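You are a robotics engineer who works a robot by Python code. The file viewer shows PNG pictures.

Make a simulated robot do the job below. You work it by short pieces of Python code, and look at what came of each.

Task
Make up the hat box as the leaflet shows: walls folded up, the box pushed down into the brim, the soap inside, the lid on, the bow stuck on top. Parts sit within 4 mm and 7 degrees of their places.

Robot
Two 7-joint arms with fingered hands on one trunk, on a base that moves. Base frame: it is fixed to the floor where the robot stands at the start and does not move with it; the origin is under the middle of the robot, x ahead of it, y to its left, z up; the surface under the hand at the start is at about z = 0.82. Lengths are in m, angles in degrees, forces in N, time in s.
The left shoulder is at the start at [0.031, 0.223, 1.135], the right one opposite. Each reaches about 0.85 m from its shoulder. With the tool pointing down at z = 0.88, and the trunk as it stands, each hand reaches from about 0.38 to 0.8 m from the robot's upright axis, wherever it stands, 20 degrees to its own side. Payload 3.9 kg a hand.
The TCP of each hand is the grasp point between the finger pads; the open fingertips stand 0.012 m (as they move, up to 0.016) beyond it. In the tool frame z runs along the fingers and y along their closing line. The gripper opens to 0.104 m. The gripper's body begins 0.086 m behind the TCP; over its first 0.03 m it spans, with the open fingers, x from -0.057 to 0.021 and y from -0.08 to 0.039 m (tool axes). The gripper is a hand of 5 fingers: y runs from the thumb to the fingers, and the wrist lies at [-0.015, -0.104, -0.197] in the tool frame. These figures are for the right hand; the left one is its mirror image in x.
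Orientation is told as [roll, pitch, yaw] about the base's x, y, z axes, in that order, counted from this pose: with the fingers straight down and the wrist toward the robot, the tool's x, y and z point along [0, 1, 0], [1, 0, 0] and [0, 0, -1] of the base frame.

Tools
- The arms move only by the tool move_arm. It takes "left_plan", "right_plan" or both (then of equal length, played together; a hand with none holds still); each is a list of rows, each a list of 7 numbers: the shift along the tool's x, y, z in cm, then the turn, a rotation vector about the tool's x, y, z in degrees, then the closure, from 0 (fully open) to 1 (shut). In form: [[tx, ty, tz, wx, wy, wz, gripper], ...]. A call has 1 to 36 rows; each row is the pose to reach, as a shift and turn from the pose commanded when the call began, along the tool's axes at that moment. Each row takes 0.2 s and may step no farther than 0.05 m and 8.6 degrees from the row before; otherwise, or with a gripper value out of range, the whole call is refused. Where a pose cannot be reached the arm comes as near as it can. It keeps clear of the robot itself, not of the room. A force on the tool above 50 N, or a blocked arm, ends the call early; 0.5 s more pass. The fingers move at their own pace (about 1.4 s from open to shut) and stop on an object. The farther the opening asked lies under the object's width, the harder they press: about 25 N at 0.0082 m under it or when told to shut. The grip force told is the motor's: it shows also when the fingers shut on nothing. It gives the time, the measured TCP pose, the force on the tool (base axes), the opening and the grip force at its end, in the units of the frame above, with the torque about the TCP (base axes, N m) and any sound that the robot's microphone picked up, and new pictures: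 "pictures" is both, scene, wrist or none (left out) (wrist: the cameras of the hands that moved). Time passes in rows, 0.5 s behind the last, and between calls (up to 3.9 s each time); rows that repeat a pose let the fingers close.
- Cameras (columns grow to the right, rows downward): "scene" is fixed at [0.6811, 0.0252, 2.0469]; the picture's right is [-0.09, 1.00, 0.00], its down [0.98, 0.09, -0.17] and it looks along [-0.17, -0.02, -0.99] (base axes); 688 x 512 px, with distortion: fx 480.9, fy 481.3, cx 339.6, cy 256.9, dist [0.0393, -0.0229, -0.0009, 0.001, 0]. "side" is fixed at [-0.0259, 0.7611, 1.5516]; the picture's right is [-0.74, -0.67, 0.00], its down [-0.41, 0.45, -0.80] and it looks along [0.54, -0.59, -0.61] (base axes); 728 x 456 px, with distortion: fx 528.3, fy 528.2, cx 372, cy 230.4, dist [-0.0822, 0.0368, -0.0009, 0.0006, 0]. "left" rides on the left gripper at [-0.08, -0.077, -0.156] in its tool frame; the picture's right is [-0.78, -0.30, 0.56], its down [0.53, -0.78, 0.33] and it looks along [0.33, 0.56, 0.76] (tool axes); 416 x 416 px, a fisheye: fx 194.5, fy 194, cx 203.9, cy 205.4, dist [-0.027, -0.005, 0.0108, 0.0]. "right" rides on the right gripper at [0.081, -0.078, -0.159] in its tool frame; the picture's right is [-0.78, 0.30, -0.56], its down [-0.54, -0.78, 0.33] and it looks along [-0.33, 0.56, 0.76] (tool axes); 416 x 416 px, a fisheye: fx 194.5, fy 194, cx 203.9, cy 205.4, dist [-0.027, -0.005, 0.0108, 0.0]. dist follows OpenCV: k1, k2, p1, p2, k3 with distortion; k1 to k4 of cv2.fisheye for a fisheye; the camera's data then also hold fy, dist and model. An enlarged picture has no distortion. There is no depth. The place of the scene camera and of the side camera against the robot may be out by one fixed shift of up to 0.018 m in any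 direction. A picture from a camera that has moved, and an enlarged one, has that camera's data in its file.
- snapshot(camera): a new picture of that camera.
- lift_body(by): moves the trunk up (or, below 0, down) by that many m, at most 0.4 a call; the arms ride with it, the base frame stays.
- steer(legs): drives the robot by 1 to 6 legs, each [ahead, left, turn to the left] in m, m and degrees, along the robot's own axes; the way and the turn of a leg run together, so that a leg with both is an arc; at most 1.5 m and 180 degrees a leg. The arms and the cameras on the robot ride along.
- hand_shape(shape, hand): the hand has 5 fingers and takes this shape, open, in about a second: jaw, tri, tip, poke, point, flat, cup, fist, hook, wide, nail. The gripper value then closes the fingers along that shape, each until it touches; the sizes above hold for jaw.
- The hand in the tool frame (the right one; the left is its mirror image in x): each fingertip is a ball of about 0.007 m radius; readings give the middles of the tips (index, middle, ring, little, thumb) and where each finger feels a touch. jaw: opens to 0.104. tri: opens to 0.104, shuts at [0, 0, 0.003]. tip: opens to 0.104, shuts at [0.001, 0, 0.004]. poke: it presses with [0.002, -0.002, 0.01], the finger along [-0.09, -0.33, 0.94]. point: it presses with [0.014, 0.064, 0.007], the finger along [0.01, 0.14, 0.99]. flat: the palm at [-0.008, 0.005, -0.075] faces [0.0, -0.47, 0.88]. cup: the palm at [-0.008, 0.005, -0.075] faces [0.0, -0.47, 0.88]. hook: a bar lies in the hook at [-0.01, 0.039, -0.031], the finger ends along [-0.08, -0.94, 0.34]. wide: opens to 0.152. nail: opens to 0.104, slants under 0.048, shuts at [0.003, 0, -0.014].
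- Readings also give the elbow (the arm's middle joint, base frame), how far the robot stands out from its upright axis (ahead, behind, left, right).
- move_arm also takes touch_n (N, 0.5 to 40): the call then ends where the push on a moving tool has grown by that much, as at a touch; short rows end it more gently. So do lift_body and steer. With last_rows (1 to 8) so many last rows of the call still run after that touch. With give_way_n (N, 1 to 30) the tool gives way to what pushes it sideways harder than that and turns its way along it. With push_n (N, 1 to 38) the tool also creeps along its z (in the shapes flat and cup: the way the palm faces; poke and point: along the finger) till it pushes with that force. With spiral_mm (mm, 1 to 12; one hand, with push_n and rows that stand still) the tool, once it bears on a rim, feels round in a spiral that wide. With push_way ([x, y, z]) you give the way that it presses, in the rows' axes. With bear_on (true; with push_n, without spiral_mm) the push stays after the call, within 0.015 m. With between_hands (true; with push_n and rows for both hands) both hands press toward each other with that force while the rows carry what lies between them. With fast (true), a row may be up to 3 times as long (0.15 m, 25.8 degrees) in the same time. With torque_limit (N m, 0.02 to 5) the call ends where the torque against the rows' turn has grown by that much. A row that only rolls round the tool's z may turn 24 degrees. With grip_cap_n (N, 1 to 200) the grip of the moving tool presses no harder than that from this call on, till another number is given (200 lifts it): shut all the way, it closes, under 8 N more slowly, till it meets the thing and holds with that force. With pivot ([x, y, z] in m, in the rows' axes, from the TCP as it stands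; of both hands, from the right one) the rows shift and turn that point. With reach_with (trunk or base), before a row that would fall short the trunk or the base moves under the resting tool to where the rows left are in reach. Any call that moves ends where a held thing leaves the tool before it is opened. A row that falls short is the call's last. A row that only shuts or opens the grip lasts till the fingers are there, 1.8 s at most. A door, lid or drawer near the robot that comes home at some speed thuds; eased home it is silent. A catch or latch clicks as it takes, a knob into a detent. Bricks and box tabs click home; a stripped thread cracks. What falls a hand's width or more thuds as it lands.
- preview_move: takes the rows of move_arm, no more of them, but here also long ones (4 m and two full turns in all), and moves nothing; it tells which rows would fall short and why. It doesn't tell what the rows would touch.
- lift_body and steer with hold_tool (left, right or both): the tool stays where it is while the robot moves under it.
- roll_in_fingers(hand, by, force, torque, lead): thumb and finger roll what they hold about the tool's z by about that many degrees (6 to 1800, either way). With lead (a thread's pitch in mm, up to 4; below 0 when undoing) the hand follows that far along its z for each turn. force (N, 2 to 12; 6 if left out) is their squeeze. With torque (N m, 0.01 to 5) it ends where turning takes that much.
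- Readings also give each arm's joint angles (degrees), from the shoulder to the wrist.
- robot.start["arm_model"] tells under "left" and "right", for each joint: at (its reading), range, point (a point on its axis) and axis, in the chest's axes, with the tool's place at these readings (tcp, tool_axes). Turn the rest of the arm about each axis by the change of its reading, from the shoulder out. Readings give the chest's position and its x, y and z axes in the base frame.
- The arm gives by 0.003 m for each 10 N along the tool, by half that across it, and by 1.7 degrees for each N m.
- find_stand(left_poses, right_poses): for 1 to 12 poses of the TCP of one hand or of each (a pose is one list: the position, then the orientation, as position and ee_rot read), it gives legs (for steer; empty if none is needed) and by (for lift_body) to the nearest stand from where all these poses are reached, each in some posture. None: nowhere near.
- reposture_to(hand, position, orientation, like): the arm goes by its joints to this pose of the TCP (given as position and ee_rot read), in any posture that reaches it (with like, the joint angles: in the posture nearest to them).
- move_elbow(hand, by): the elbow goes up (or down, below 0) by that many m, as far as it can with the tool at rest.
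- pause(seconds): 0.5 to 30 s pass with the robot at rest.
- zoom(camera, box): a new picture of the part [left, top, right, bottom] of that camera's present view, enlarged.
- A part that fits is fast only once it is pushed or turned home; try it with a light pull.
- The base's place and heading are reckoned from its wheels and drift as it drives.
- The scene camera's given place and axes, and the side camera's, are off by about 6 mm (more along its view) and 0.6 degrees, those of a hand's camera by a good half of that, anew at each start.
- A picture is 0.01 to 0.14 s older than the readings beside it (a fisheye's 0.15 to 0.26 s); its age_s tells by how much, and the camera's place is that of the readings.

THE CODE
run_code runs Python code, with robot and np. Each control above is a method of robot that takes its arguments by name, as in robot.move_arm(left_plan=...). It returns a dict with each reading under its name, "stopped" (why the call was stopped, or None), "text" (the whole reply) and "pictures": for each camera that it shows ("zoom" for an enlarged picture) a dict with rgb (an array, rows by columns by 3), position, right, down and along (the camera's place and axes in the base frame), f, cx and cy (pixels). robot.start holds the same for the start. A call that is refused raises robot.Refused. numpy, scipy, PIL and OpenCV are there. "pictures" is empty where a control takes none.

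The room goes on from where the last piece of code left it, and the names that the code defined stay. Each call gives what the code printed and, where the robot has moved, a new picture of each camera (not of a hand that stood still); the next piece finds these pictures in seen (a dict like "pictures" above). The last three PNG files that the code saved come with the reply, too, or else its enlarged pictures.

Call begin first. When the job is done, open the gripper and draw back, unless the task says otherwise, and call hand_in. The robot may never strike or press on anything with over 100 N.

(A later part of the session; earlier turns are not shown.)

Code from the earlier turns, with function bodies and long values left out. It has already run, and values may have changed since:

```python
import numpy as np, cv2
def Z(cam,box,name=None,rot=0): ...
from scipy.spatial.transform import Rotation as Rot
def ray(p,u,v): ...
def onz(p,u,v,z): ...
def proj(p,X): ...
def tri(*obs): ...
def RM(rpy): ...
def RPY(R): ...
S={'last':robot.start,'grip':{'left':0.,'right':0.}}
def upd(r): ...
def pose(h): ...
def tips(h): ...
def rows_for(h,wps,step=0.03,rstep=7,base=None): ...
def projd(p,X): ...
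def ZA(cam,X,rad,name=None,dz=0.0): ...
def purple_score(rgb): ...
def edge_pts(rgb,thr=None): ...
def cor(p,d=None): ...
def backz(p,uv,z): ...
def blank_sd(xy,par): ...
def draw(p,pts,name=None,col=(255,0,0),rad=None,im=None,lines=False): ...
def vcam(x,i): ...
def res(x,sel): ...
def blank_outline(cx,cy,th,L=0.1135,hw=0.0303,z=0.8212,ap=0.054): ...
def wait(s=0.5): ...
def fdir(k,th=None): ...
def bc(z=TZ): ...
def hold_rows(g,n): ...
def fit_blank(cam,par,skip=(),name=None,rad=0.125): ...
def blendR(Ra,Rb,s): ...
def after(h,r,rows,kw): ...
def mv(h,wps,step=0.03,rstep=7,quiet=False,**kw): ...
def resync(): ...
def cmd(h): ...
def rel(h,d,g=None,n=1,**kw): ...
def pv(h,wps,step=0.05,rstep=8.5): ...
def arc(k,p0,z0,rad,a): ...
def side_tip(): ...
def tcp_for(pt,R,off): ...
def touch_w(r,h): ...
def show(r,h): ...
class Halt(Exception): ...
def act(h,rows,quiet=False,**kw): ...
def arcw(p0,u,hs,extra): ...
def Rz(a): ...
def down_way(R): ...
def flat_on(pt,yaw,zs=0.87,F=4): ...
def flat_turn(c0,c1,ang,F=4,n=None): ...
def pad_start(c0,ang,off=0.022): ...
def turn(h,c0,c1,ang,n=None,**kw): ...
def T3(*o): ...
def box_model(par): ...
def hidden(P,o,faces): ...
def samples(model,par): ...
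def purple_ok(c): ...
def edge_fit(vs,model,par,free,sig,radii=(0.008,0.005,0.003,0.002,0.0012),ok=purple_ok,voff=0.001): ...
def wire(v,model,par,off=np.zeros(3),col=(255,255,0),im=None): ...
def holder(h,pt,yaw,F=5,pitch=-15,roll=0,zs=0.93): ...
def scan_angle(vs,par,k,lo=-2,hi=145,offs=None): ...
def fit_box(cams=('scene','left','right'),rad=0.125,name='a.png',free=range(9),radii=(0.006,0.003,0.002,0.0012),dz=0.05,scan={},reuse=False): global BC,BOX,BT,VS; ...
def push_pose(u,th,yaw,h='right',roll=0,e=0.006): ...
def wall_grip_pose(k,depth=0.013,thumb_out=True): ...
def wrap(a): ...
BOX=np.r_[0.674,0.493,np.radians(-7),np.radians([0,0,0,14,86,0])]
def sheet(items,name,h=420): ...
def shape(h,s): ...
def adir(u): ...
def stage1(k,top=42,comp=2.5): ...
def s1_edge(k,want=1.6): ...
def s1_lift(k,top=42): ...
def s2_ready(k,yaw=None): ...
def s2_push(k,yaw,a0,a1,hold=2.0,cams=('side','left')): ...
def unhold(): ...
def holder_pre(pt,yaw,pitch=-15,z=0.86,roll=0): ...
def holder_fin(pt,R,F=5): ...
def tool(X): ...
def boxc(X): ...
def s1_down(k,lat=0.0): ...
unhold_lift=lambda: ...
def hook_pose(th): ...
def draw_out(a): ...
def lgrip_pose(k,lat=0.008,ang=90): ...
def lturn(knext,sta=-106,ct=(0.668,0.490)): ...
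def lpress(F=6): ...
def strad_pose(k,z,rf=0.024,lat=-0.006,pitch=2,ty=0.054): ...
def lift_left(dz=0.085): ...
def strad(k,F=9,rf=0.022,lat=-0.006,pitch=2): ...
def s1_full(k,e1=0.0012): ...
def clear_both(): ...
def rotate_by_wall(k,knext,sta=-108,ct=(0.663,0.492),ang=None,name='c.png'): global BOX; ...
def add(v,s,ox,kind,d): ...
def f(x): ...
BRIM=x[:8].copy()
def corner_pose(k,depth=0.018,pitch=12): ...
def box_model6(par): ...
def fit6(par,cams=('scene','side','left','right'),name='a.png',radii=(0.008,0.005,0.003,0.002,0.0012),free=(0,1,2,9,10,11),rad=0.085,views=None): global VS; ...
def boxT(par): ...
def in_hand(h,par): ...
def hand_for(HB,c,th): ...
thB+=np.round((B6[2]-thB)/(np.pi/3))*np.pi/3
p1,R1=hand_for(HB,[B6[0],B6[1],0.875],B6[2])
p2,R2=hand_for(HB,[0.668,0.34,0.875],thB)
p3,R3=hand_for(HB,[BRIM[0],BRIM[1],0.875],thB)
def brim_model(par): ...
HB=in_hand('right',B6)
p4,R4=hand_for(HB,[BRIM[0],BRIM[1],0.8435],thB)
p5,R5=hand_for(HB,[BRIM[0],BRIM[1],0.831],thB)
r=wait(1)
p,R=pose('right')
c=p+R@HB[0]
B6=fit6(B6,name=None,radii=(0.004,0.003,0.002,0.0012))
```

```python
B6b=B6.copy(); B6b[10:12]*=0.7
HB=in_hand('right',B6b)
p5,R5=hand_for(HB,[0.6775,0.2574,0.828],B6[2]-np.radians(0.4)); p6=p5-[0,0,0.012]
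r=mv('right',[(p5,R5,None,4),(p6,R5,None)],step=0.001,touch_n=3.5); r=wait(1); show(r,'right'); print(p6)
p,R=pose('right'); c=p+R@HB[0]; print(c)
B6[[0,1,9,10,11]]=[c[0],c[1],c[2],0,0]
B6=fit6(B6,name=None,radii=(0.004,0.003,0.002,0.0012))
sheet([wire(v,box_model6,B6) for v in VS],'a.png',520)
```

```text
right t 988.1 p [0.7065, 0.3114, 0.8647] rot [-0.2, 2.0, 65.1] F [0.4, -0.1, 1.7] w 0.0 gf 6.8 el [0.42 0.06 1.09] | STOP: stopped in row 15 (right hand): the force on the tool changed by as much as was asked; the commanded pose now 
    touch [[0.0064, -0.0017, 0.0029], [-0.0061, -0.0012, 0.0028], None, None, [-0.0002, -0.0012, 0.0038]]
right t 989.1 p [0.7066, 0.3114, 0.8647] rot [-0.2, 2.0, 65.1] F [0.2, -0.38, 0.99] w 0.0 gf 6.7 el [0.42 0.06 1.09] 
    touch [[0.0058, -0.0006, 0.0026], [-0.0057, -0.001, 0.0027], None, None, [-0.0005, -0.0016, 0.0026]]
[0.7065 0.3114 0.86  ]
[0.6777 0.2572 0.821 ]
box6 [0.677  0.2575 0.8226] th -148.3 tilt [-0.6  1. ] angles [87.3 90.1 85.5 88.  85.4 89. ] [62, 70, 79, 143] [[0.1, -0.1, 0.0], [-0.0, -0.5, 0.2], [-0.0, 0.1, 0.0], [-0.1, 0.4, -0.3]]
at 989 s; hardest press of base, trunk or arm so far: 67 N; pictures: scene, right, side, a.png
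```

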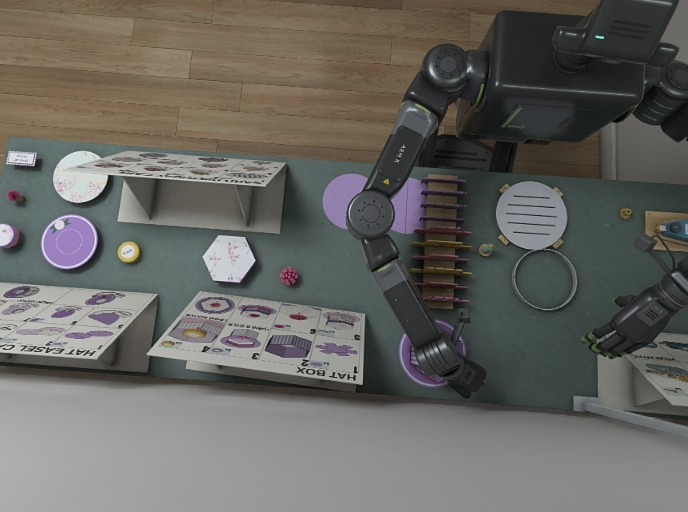

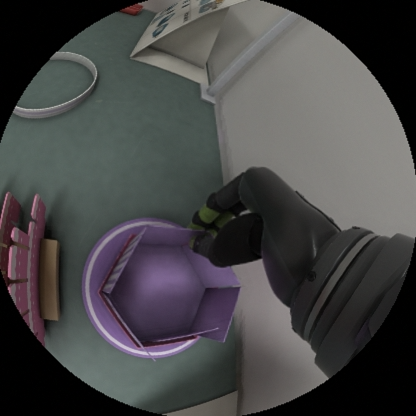

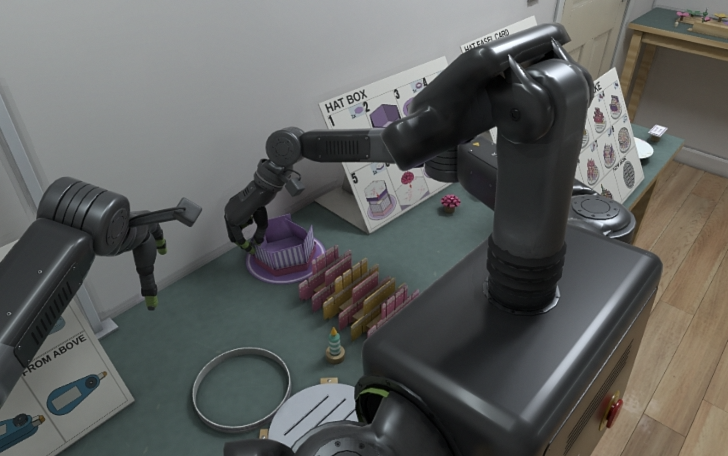

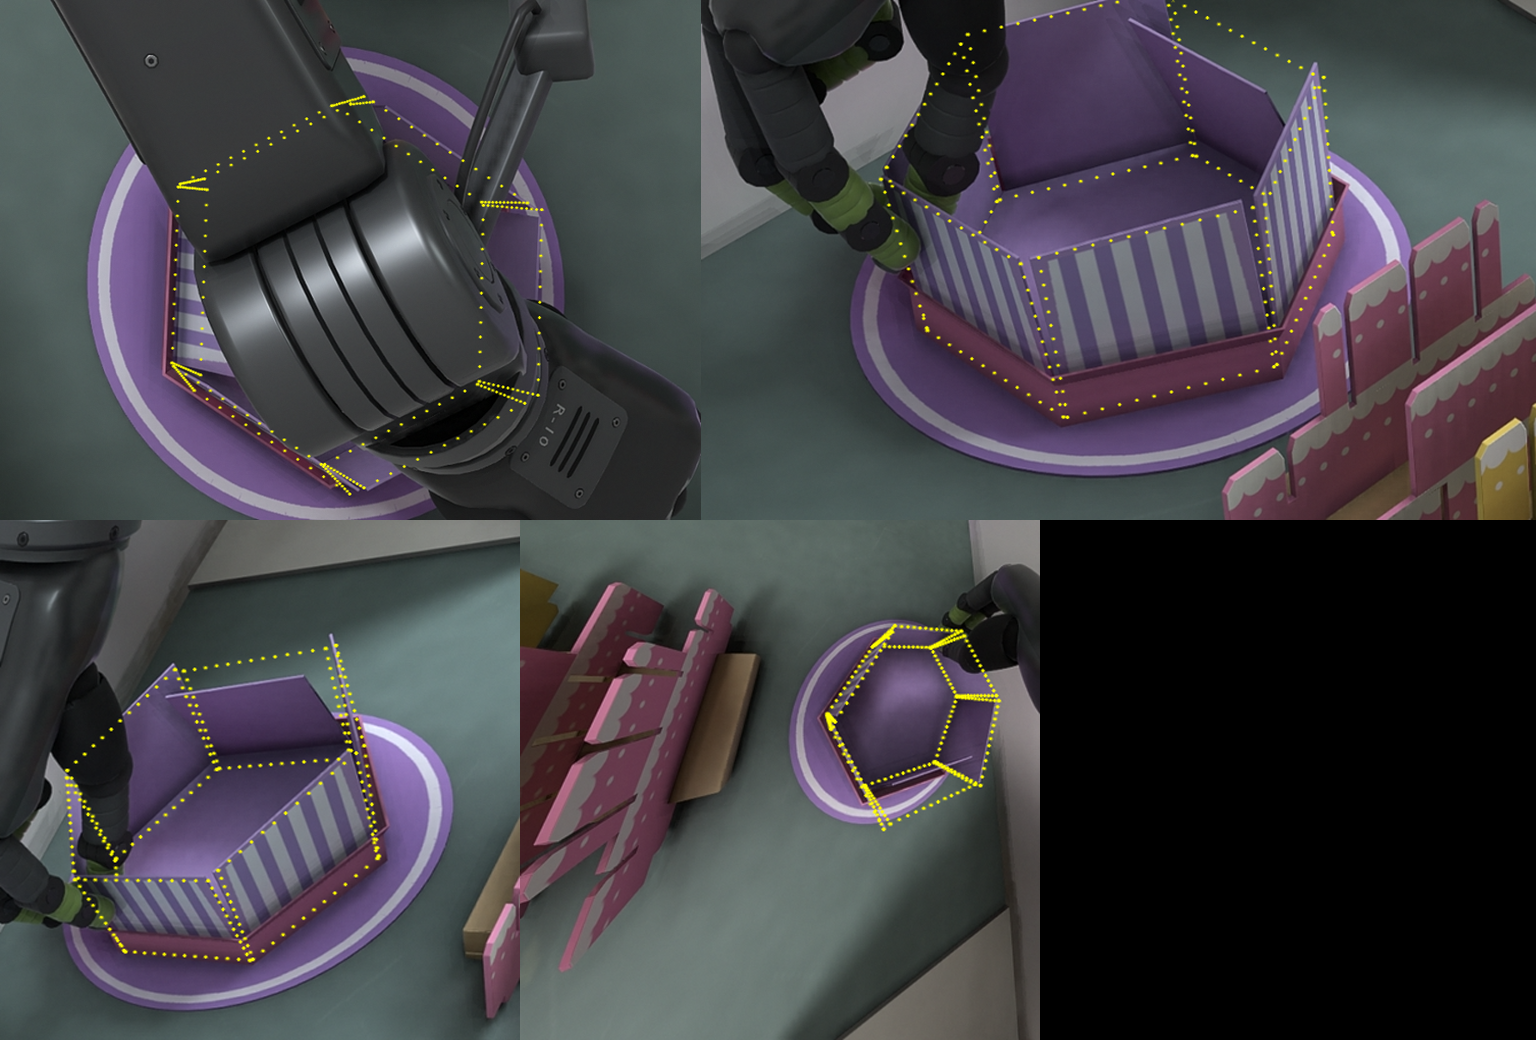

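```python
print(S['last']['text'])
B6[4]=np.radians(112); B6[9]=0.824; B6[10]=np.radians(-2)
B6=fit6(B6,name='a.png',radii=(0.006,0.004,0.003,0.002,0.0012),free=range(12),views=VS)
X=np.array([0.677,0.204,0.835])
sheet([ZA('right',X,0.045,dz=0.04),ZA('left',X,0.045,dz=0.04)],'b.png',800)
sheet([ZA('side',X,0.045,dz=0.04),ZA('scene',X,0.045,dz=0.02)],'c.png',600)
```

```text
t: 989.1
left_position: [0.5806, 0.5595, 1.0312]
left_ee_rot: [0.2, -4.4, -35.2]
left_ft_force: [-0.2, 0.2, -1.5]
left_mean force: [-0.17, -0.03, 0.15]
left_ft_torque: [-0.01, -0.02, -0.01]
left_grip_width: 0.0941
left_finger_force: 0.1
left_shape: jaw
left_fingertips: [[-0.0056, 0.0524, 0.0036], [0.011, 0.0543, 0.0037], [0.027, 0.0539, 0.0011], [0.0429, 0.0543, -0.0167], [-0.0003, -0.0546, 0.0032]]
left_joint angles: [102.5, 53.5, -80.8, 112.0, 81.9, -64.9, 27.1]
left_elbow: [0.3248, 0.8844, 1.1535]
right_position: [0.7066, 0.3114, 0.8647]
right_ee_rot: [-0.2, 2.0, 65.1]
right_ft_force: [-0.3, -0.6, 0.7]
right_mean force: [0.2, -0.38, 0.99]
right_ft_torque: [0.01, -0.01, -0.02]
right_grip_width: 0.0
right_finger_force: 6.7
right_shape: tri
right_fingertips: [[0.0077, 0.0042, 0.0024], [-0.0098, 0.0029, 0.0044], [-0.0257, -0.0051, -0.0653], [-0.0367, -0.0057, -0.0711], [-0.0002, -0.0052, 0.003]]
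right_touch: [[0.0058, -0.0006, 0.0026], [-0.0057, -0.001, 0.0027], -, -, [-0.0005, -0.0016, 0.0026]]
right_joint angles: [89.7, 25.8, -90.7, 60.4, 107.8, -55.6, -37.6]
right_elbow: [0.4184, 0.0645, 1.0938]
trunk travel left (down, up): [-0.239, 0.152]
robot x, y, heading: [0.0813, 0.4098, 0.0]
stands out: [0.693, 0.398, 0.545, 0.414]
chest position: [0.0766, 0.4111, 1.1237]
chest axes: [[0.9963, -0.004, -0.0862], [0.004, 1.0, -0.0005], [0.0862, 0.0002, 0.9963]]
hardest press of base, trunk or arm so far: 67 N
stops so far: 2
box6 [0.6762 0.2558 0.8261] th -149.1 tilt [-4.5  2.6] angles [ 86.7 106.2  89.1  89.2  88.5  89. ] [79, 108, 117, 167] [[0.8, 0.1, -0.0], [-0.0, -0.0, -0.0], [-0.3, -0.4, 0.4], [-0.4, 0.3, -0.4]]
at 989 s; hardest press of base, trunk or arm so far: 67 N; pictures: a.png, b.png, c.png
```

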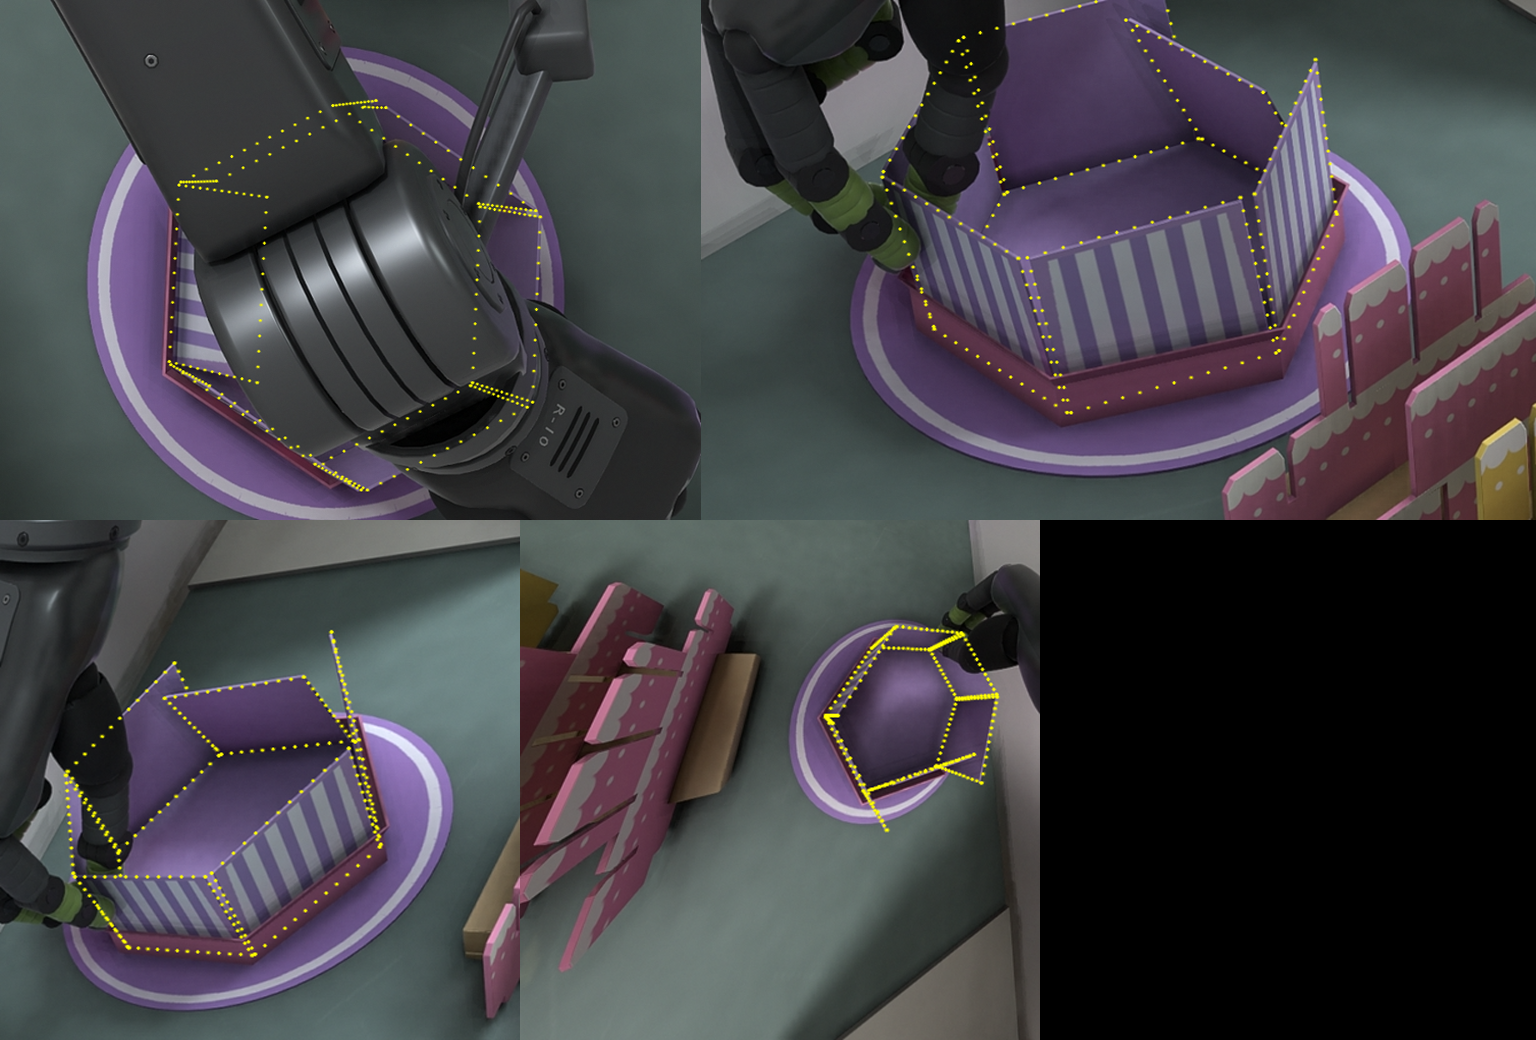

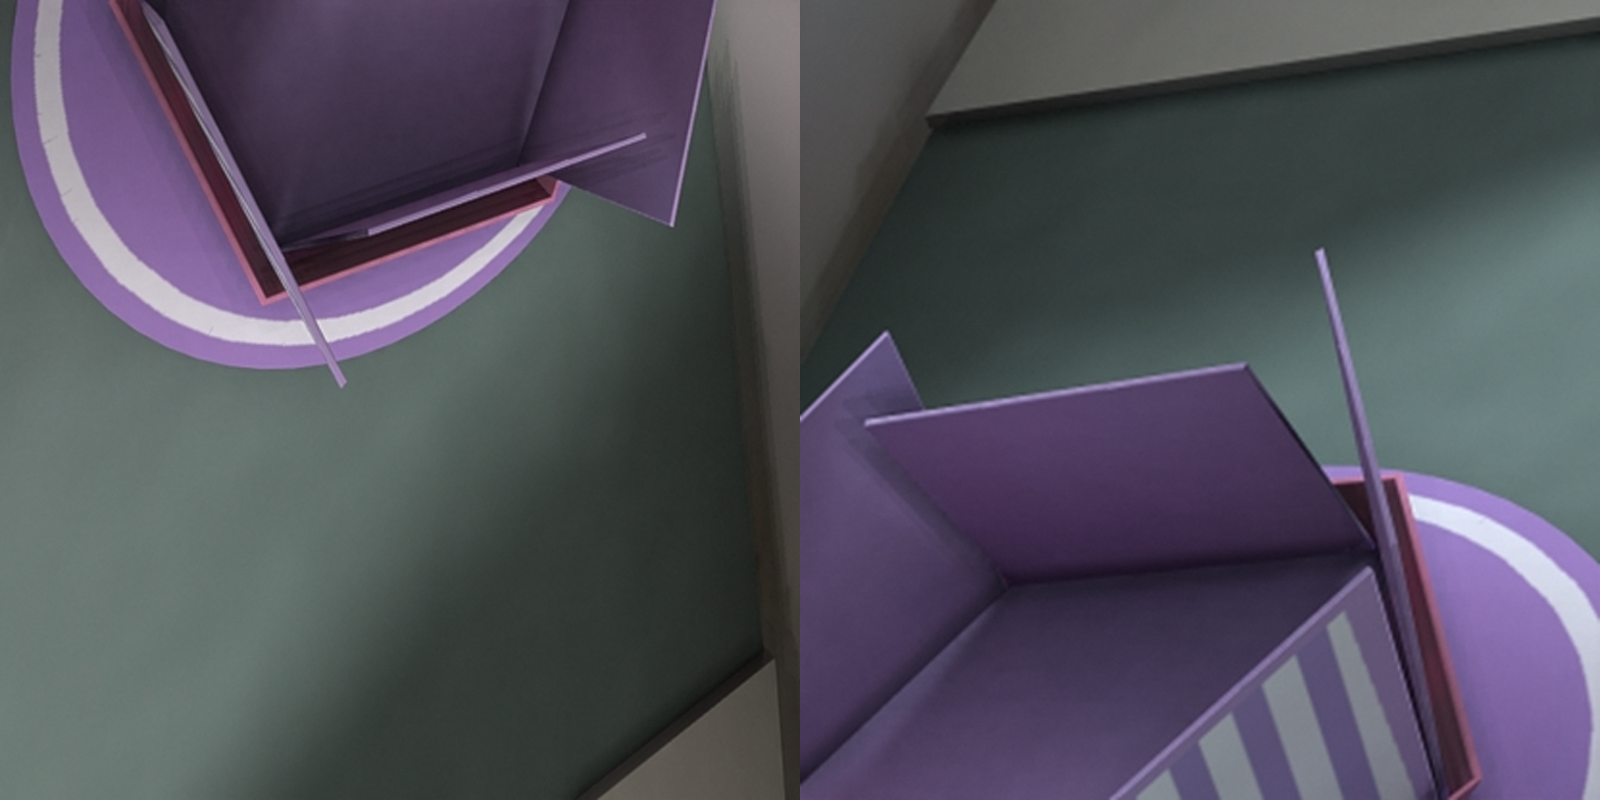

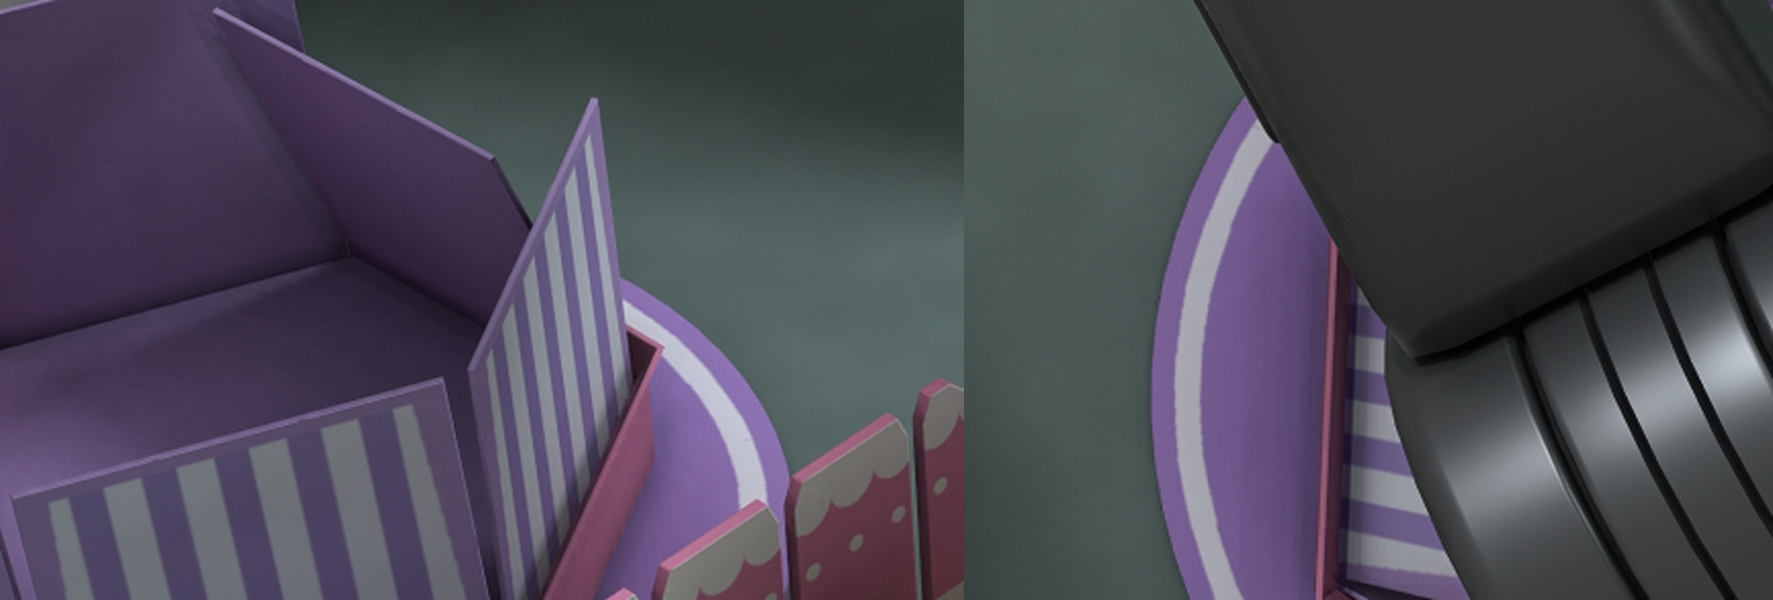

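```python
mv('right',[(None,None,0.92,1)],quiet=True); wait()
mv('right',[(None,None,0.78,1)],quiet=True); r=wait(1); show(r,'right')
B6c=B6.copy()
B6=fit6(B6,name='a.png',radii=(0.006,0.004,0.003,0.002,0.0012),free=range(12))
```

```text
right t 992.8 p [0.7066, 0.3115, 0.8644] rot [-0.2, 2.0, 65.1] F [-0.03, 0.1, -0.02] w 0.0247 gf 0.0 el [0.42 0.06 1.09] 
box6 [0.6756 0.257  0.823 ] th -149.3 tilt [-3.7 -1. ] angles [ 89.1 105.4  85.1  87.1  90.7  91.7] [68, 107, 121, 168] [[0.6, 0.4, 0.1], [0.2, 0.0, 0.1], [-0.2, -0.6, 0.6], [-0.7, 0.2, -0.8]]
at 993 s; hardest press of base, trunk or arm so far: 67 N; pictures: scene, right, side, a.png
```

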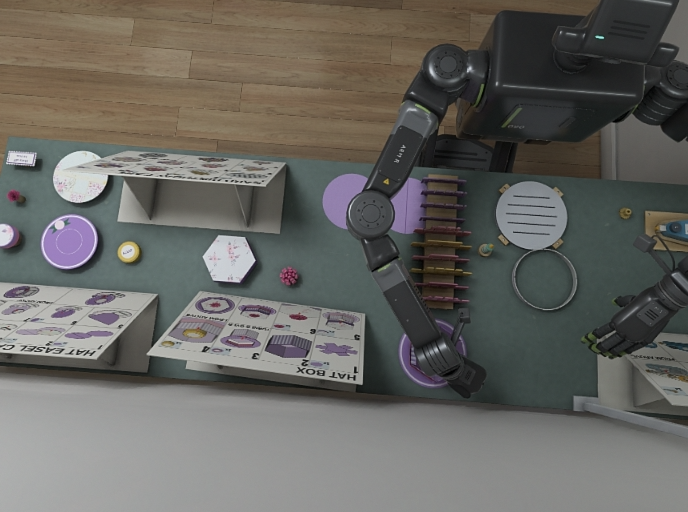

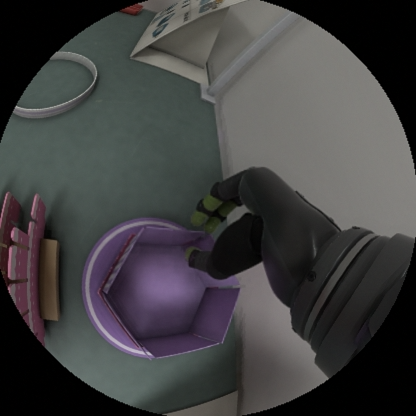

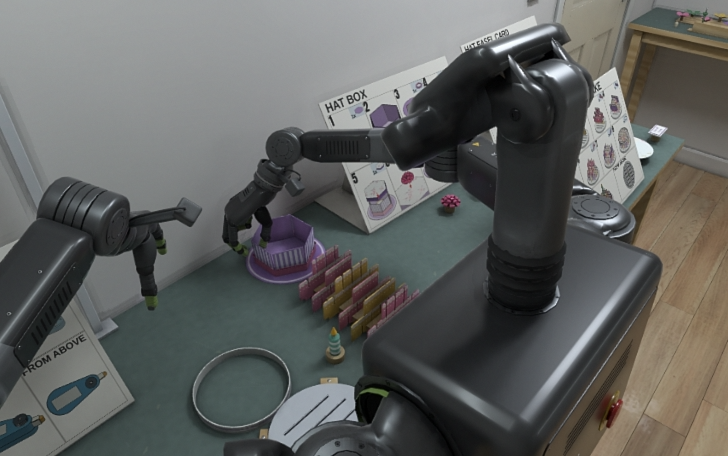

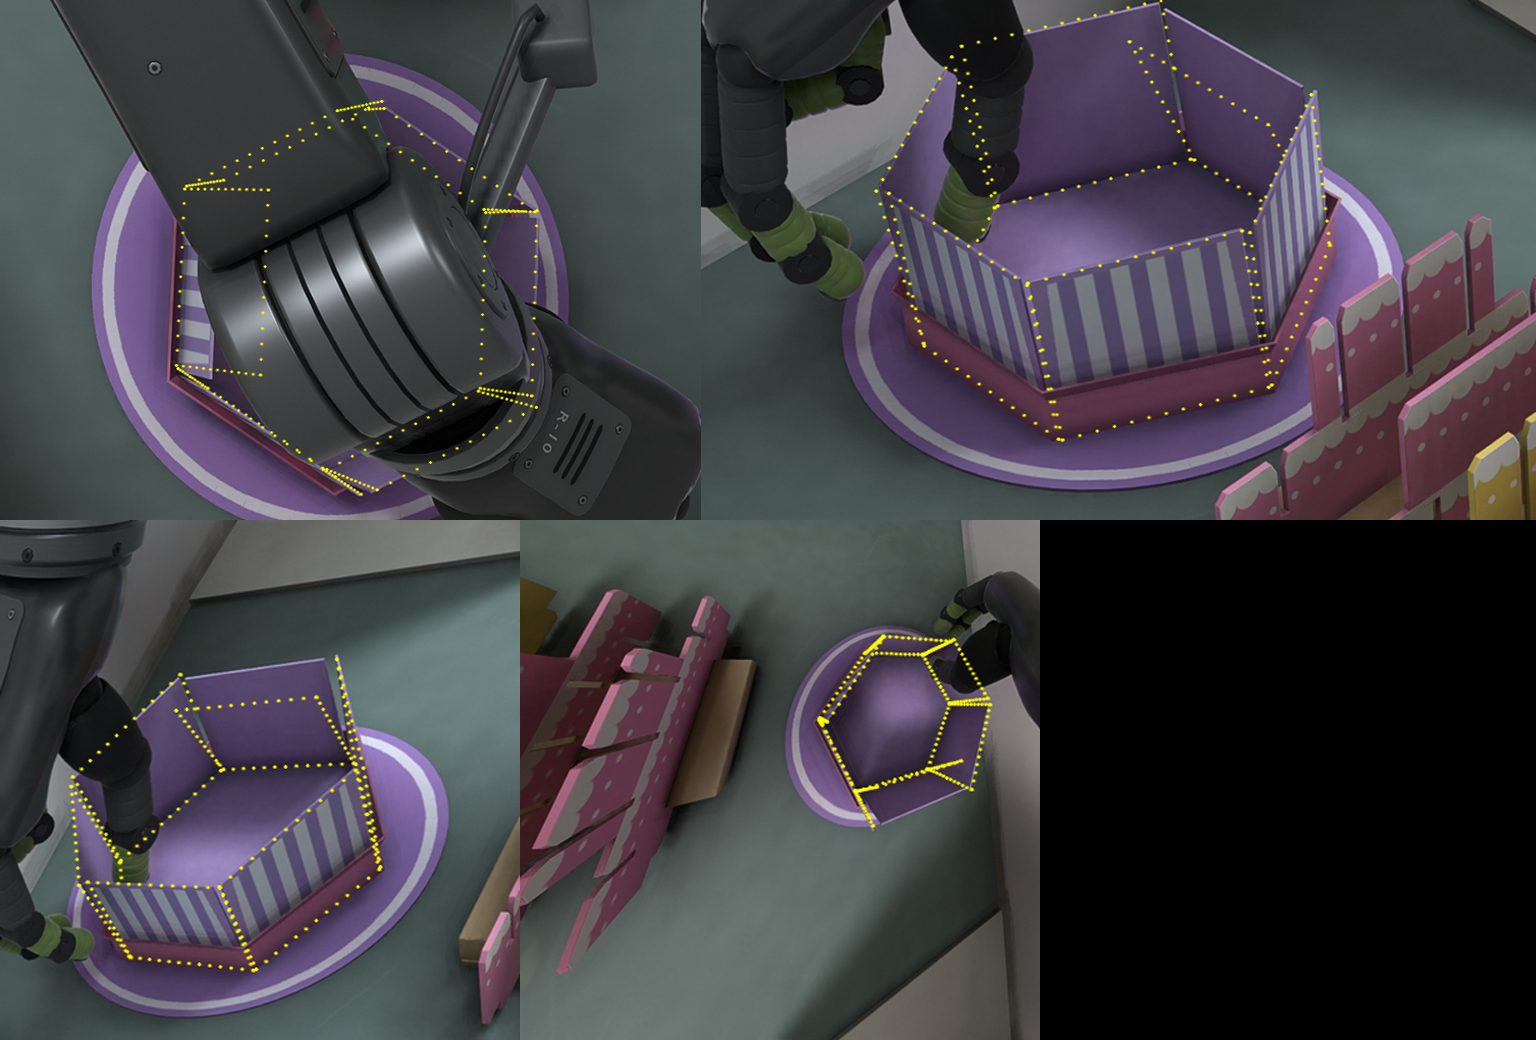

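```python
rel('right',[0,0,0.05],n=6,quiet=True)
mv('right',[(cmd('right')+[-0.01,0,0.05],None,None),([0.60,0.30,1.0],[0,-5,50],None)],quiet=True); wait(1)
B6[3:9]=np.radians([88,89.5,88,89,88,89]); B6[10:12]=np.radians([-2,0])
B6=fit6(B6,name='a.png',radii=(0.005,0.003,0.002,0.0012),free=range(12))
```

```text
box6 [0.6768 0.2566 0.8248] th -148.8 tilt [-3.4  0.2] angles [86.6 90.4 87.7 88.6 89.3 88.2] [198, 140, 157, 120] [[0.7, 0.0, -0.3], [-0.4, 0.3, -0.5], [0.0, -0.8, 0.9], [-0.4, 0.6, -0.1]]
at 997 s; hardest press of base, trunk or arm so far: 67 N; pictures: scene, right, side, a.png
```

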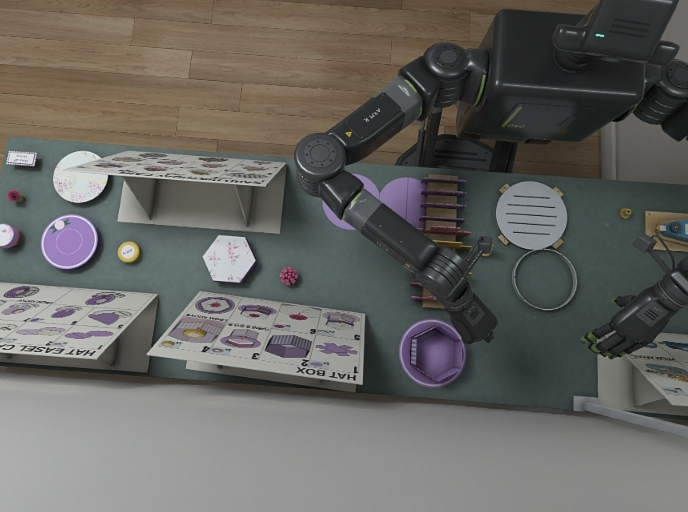

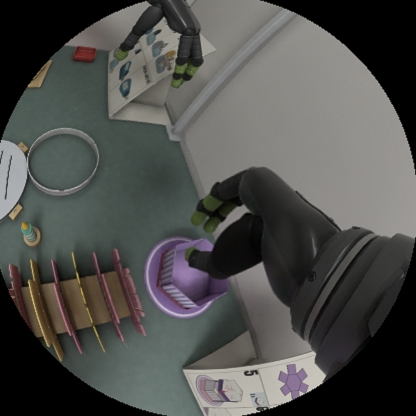

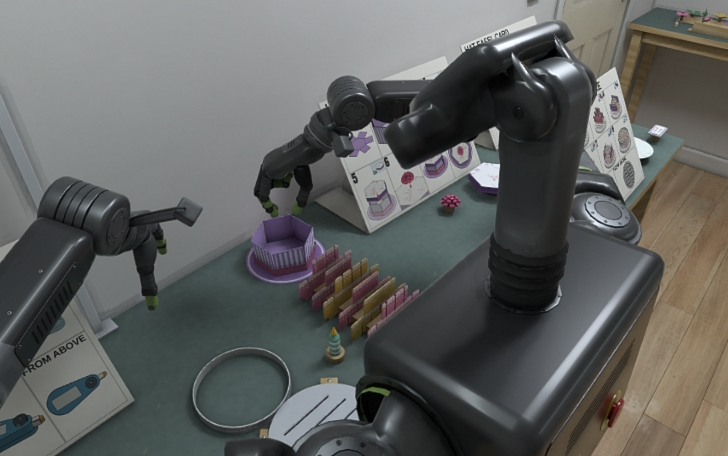

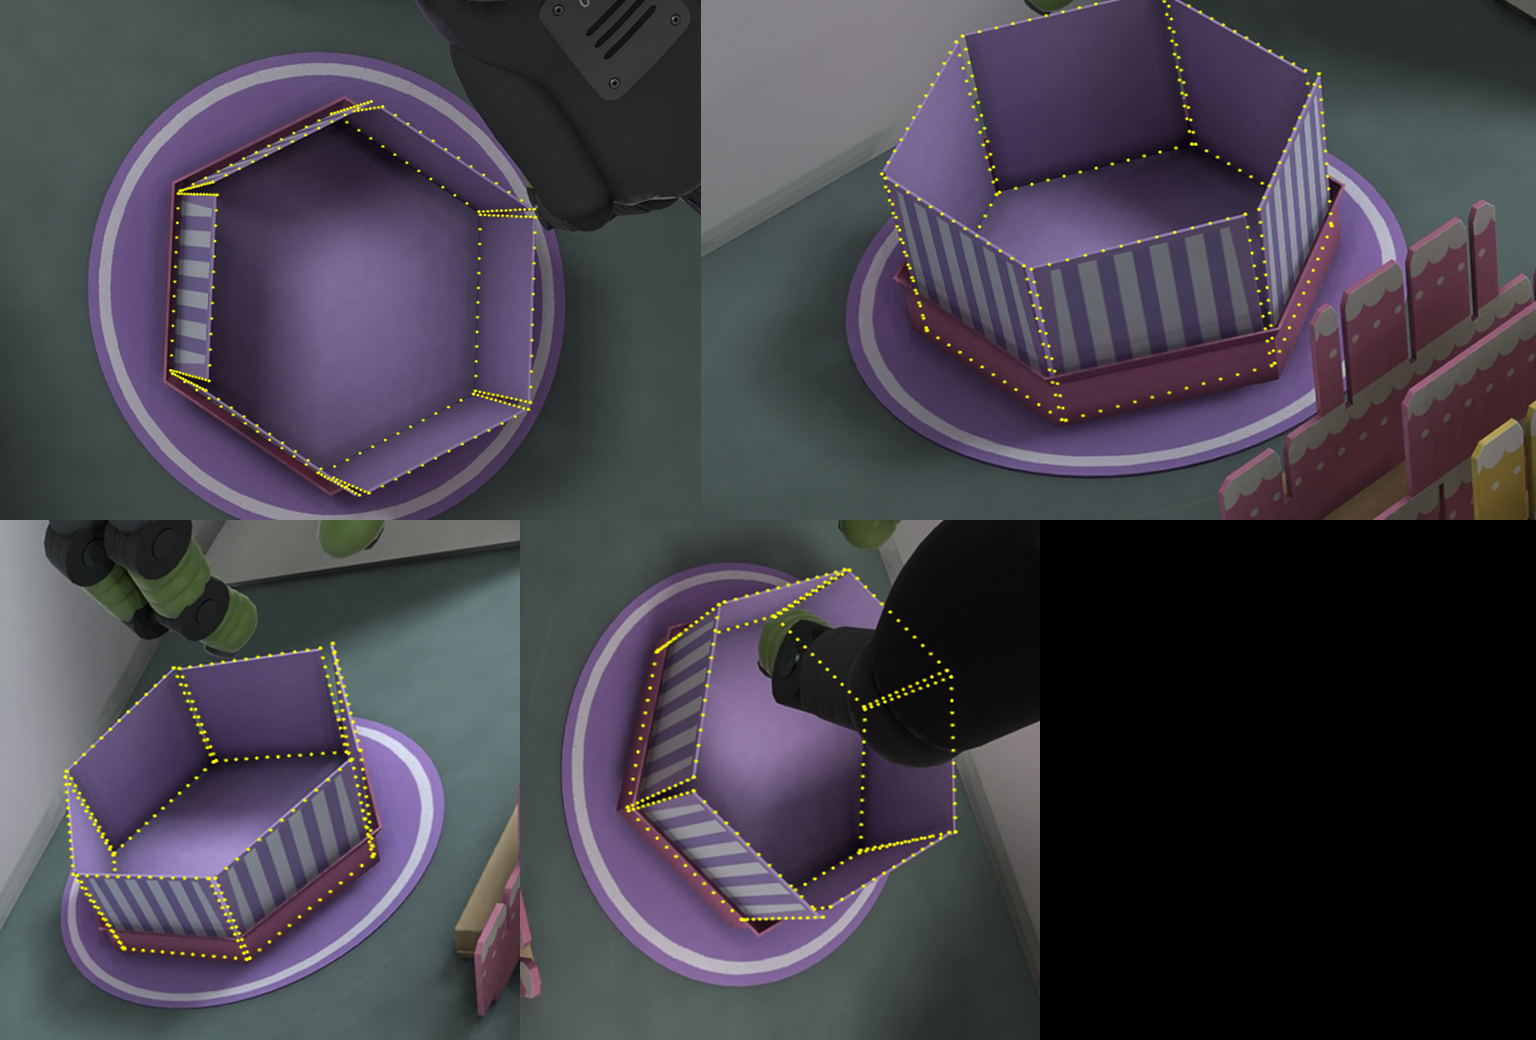

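```python
def top_mid(par,k):
    segs,_=box_model6(par); C,D,_t=segs[4*k+2]; return (C+D)/2
E=top_mid(B6,1); print(E)
shape('right','poke'); r=wait(); TIP=np.array(r['right_fingertips'][0])
Rp=RM([0,-28,50])
mv('right',[(tcp_for(E+[0,0,0.07],Rp,TIP),Rp,None)],quiet=True); r=wait(); show(r,'right')
mv('right',[(tcp_for(E+[0,0,0.013],Rp,TIP),Rp,None,6)],quiet=True); r=wait(); show(r,'right'); print(tips('right')[0])
sheet([draw(cor(v),[E,tips('right')[0]]) for v in (ZA('side',E,0.04,dz=0.02),ZA('left',E,0.04,dz=0.02),ZA('right',E,0.04,dz=0.02))],'a.png',450)
```

```text
[0.6781 0.207  0.8876]
right t 1001.9 p [0.6767, 0.2034, 0.9597] rot [0.4, -28.2, 49.8] F [0.17, 0.17, 0.96] w 0.0 gf 0.0 el [ 0.3  -0.08  1.08] 
right t 1004.1 p [0.6768, 0.2053, 0.9009] rot [0.4, -28.2, 49.8] F [-0.19, -0.02, -0.07] w 0.0 gf 0.0 el [ 0.3  -0.07  1.06] 
[0.6755 0.2091 0.8993]
at 1004 s; hardest press of base, trunk or arm so far: 67 N; pictures: scene, right, side, a.png
```

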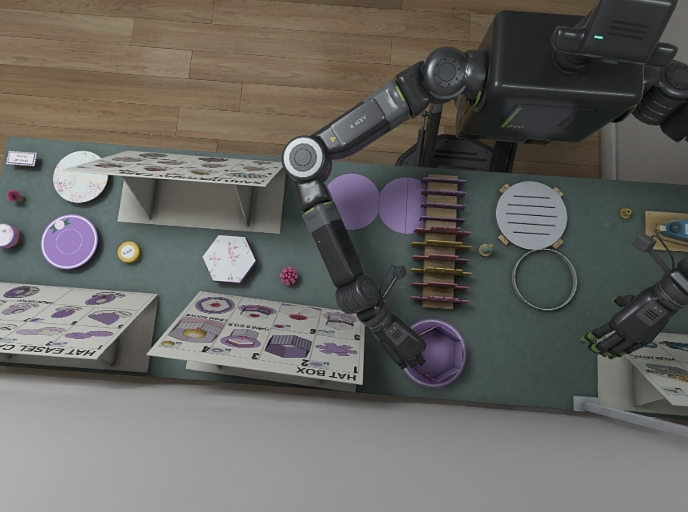

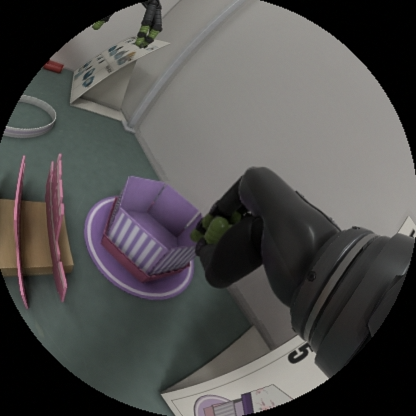

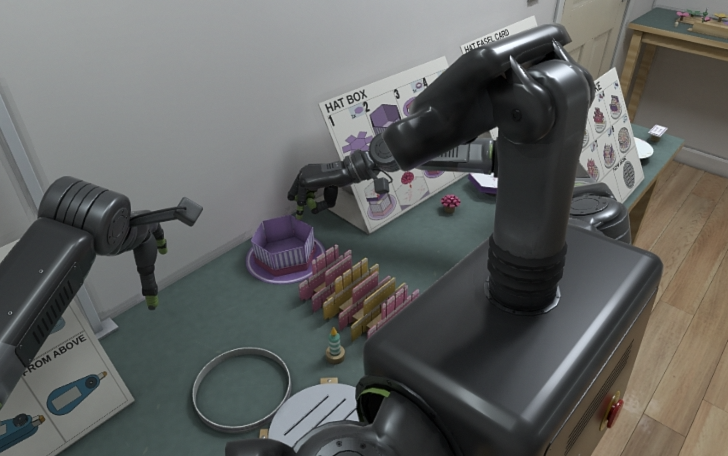

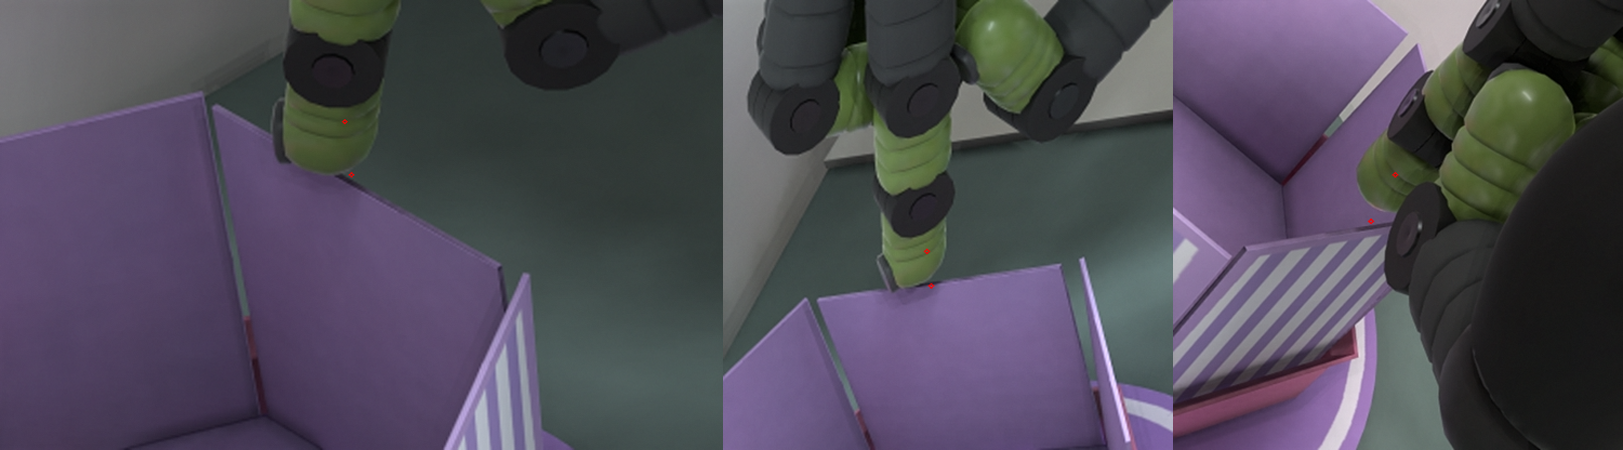

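```python
Rp=RM([0,-26,28])
r=mv('right',[(tcp_for(E+[0,0,0.02],RM([0,-28,50]),TIP),None,None,2),(tcp_for(E+[-0.001,-0.0015,0.02],Rp,TIP),Rp,None,6)]); r=wait(); print(tips('right')[0])
r=mv('right',[(tcp_for(E+[-0.001,-0.0015,0.011],Rp,TIP),Rp,None,4)]); r=wait(); print(tips('right')[0])
sheet([draw(cor(v),[E,tips('right')[0]]) for v in (ZA('side',E,0.04,dz=0.02),ZA('left',E,0.04,dz=0.02),ZA('right',E,0.04,dz=0.02))],'a.png',450)
```

```text
right t 1006.6 p [0.6754, 0.2036, 0.9095] rot [0.2, -26.2, 28.0] F [-0.1, -0.3, 0.2] w 0.0 gf 0.0 el [ 0.29 -0.09  1.09] 
[0.6756 0.2074 0.9076]
right t 1008.3 p [0.677, 0.2028, 0.9004] rot [0.2, -26.2, 28.0] F [0.3, 0.4, -0.2] w 0.0 gf 0.0 el [ 0.29 -0.09  1.08] 
[0.6771 0.2066 0.8985]
at 1009 s; hardest press of base, trunk or arm so far: 67 N; pictures: scene, right, side, a.png
```

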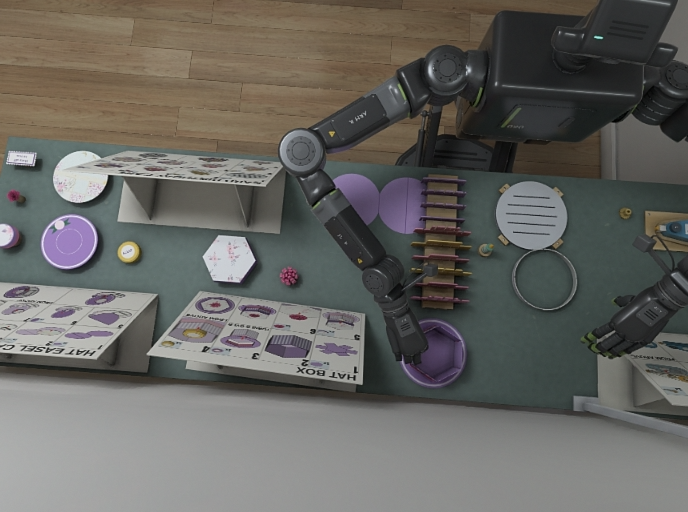

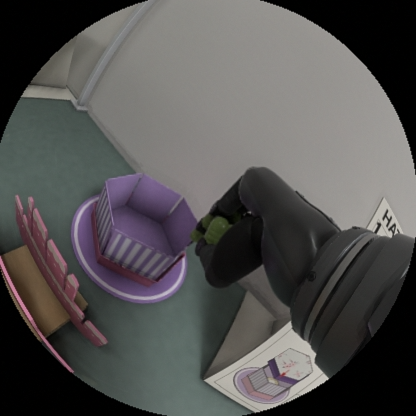

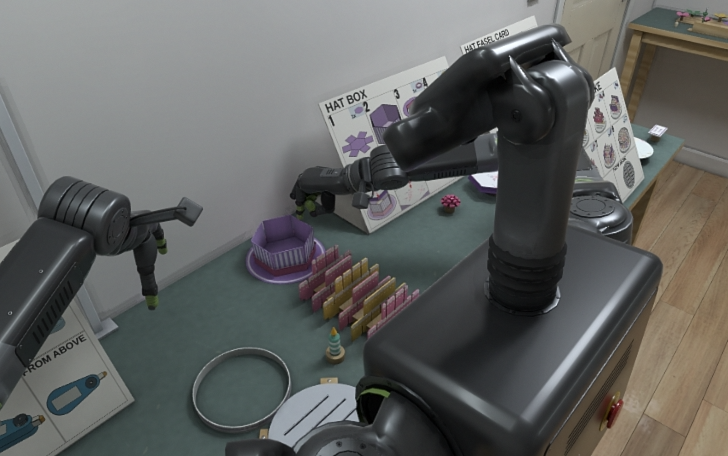

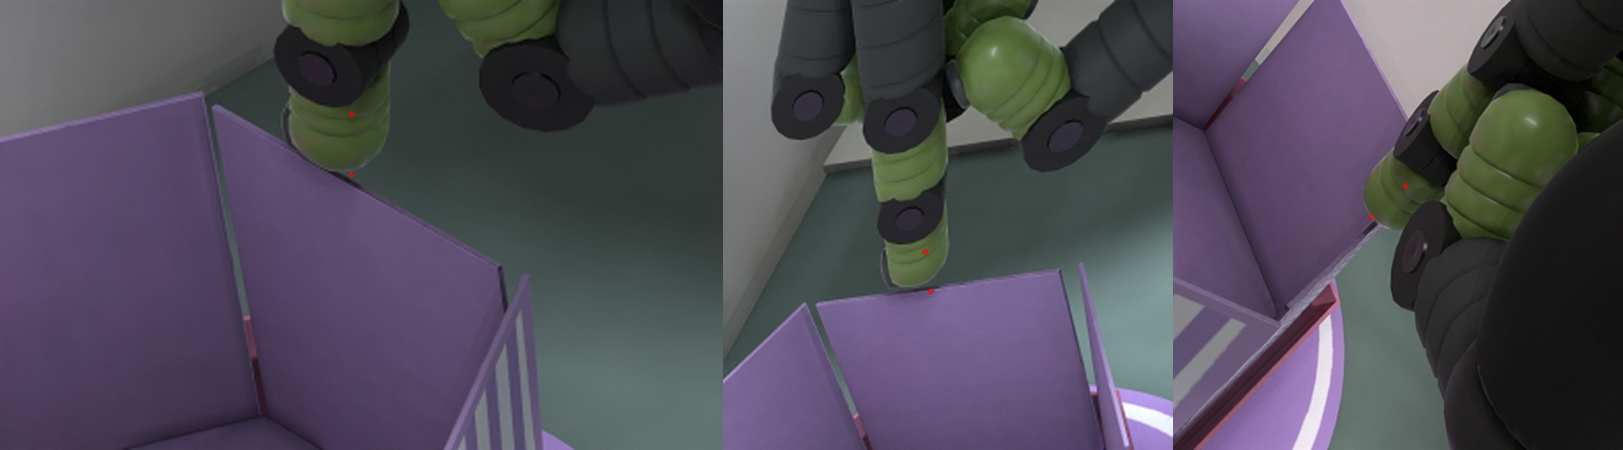

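```python
r=rel('right',[0,-0.002,-0.014],n=14,touch_n=4); r=wait(); show(r,'right'); print(tips('right')[0],touch_w(r,'right'))
B6[9]=0.822; B6[10:12]=np.radians([-0.7,0]); 
B6=fit6(B6,name='a.png',radii=(0.005,0.003,0.002,0.0012),free=range(12))
```

```text
right t 1012.1 p [0.6753, 0.2006, 0.8861] rot [-0.2, -25.9, 28.1] F [0.2, 0.4, 0.4] w 0.0 gf 0.1 el [ 0.29 -0.08  1.08] 
right t 1012.7 p [0.6752, 0.2003, 0.8859] rot [-0.2, -25.9, 28.1] F [-0.35, -0.3, 0.36] w 0.0 gf 0.0 el [ 0.29 -0.08  1.08] 
[0.6751 0.202  0.8833] []
box6 [0.6775 0.2543 0.8208] th -149.3 tilt [-0.2 -0.9] angles [88.1 86.6 87.6 88.7 89.7 89.6] [160, 163, 169, 139] [[0.5, 0.2, 0.1], [-0.2, 0.5, -0.7], [0.2, -0.4, 1.1], [-0.4, -0.3, -0.5]]
at 1013 s; hardest press of base, trunk or arm so far: 67 N; pictures: scene, right, side, a.png
```

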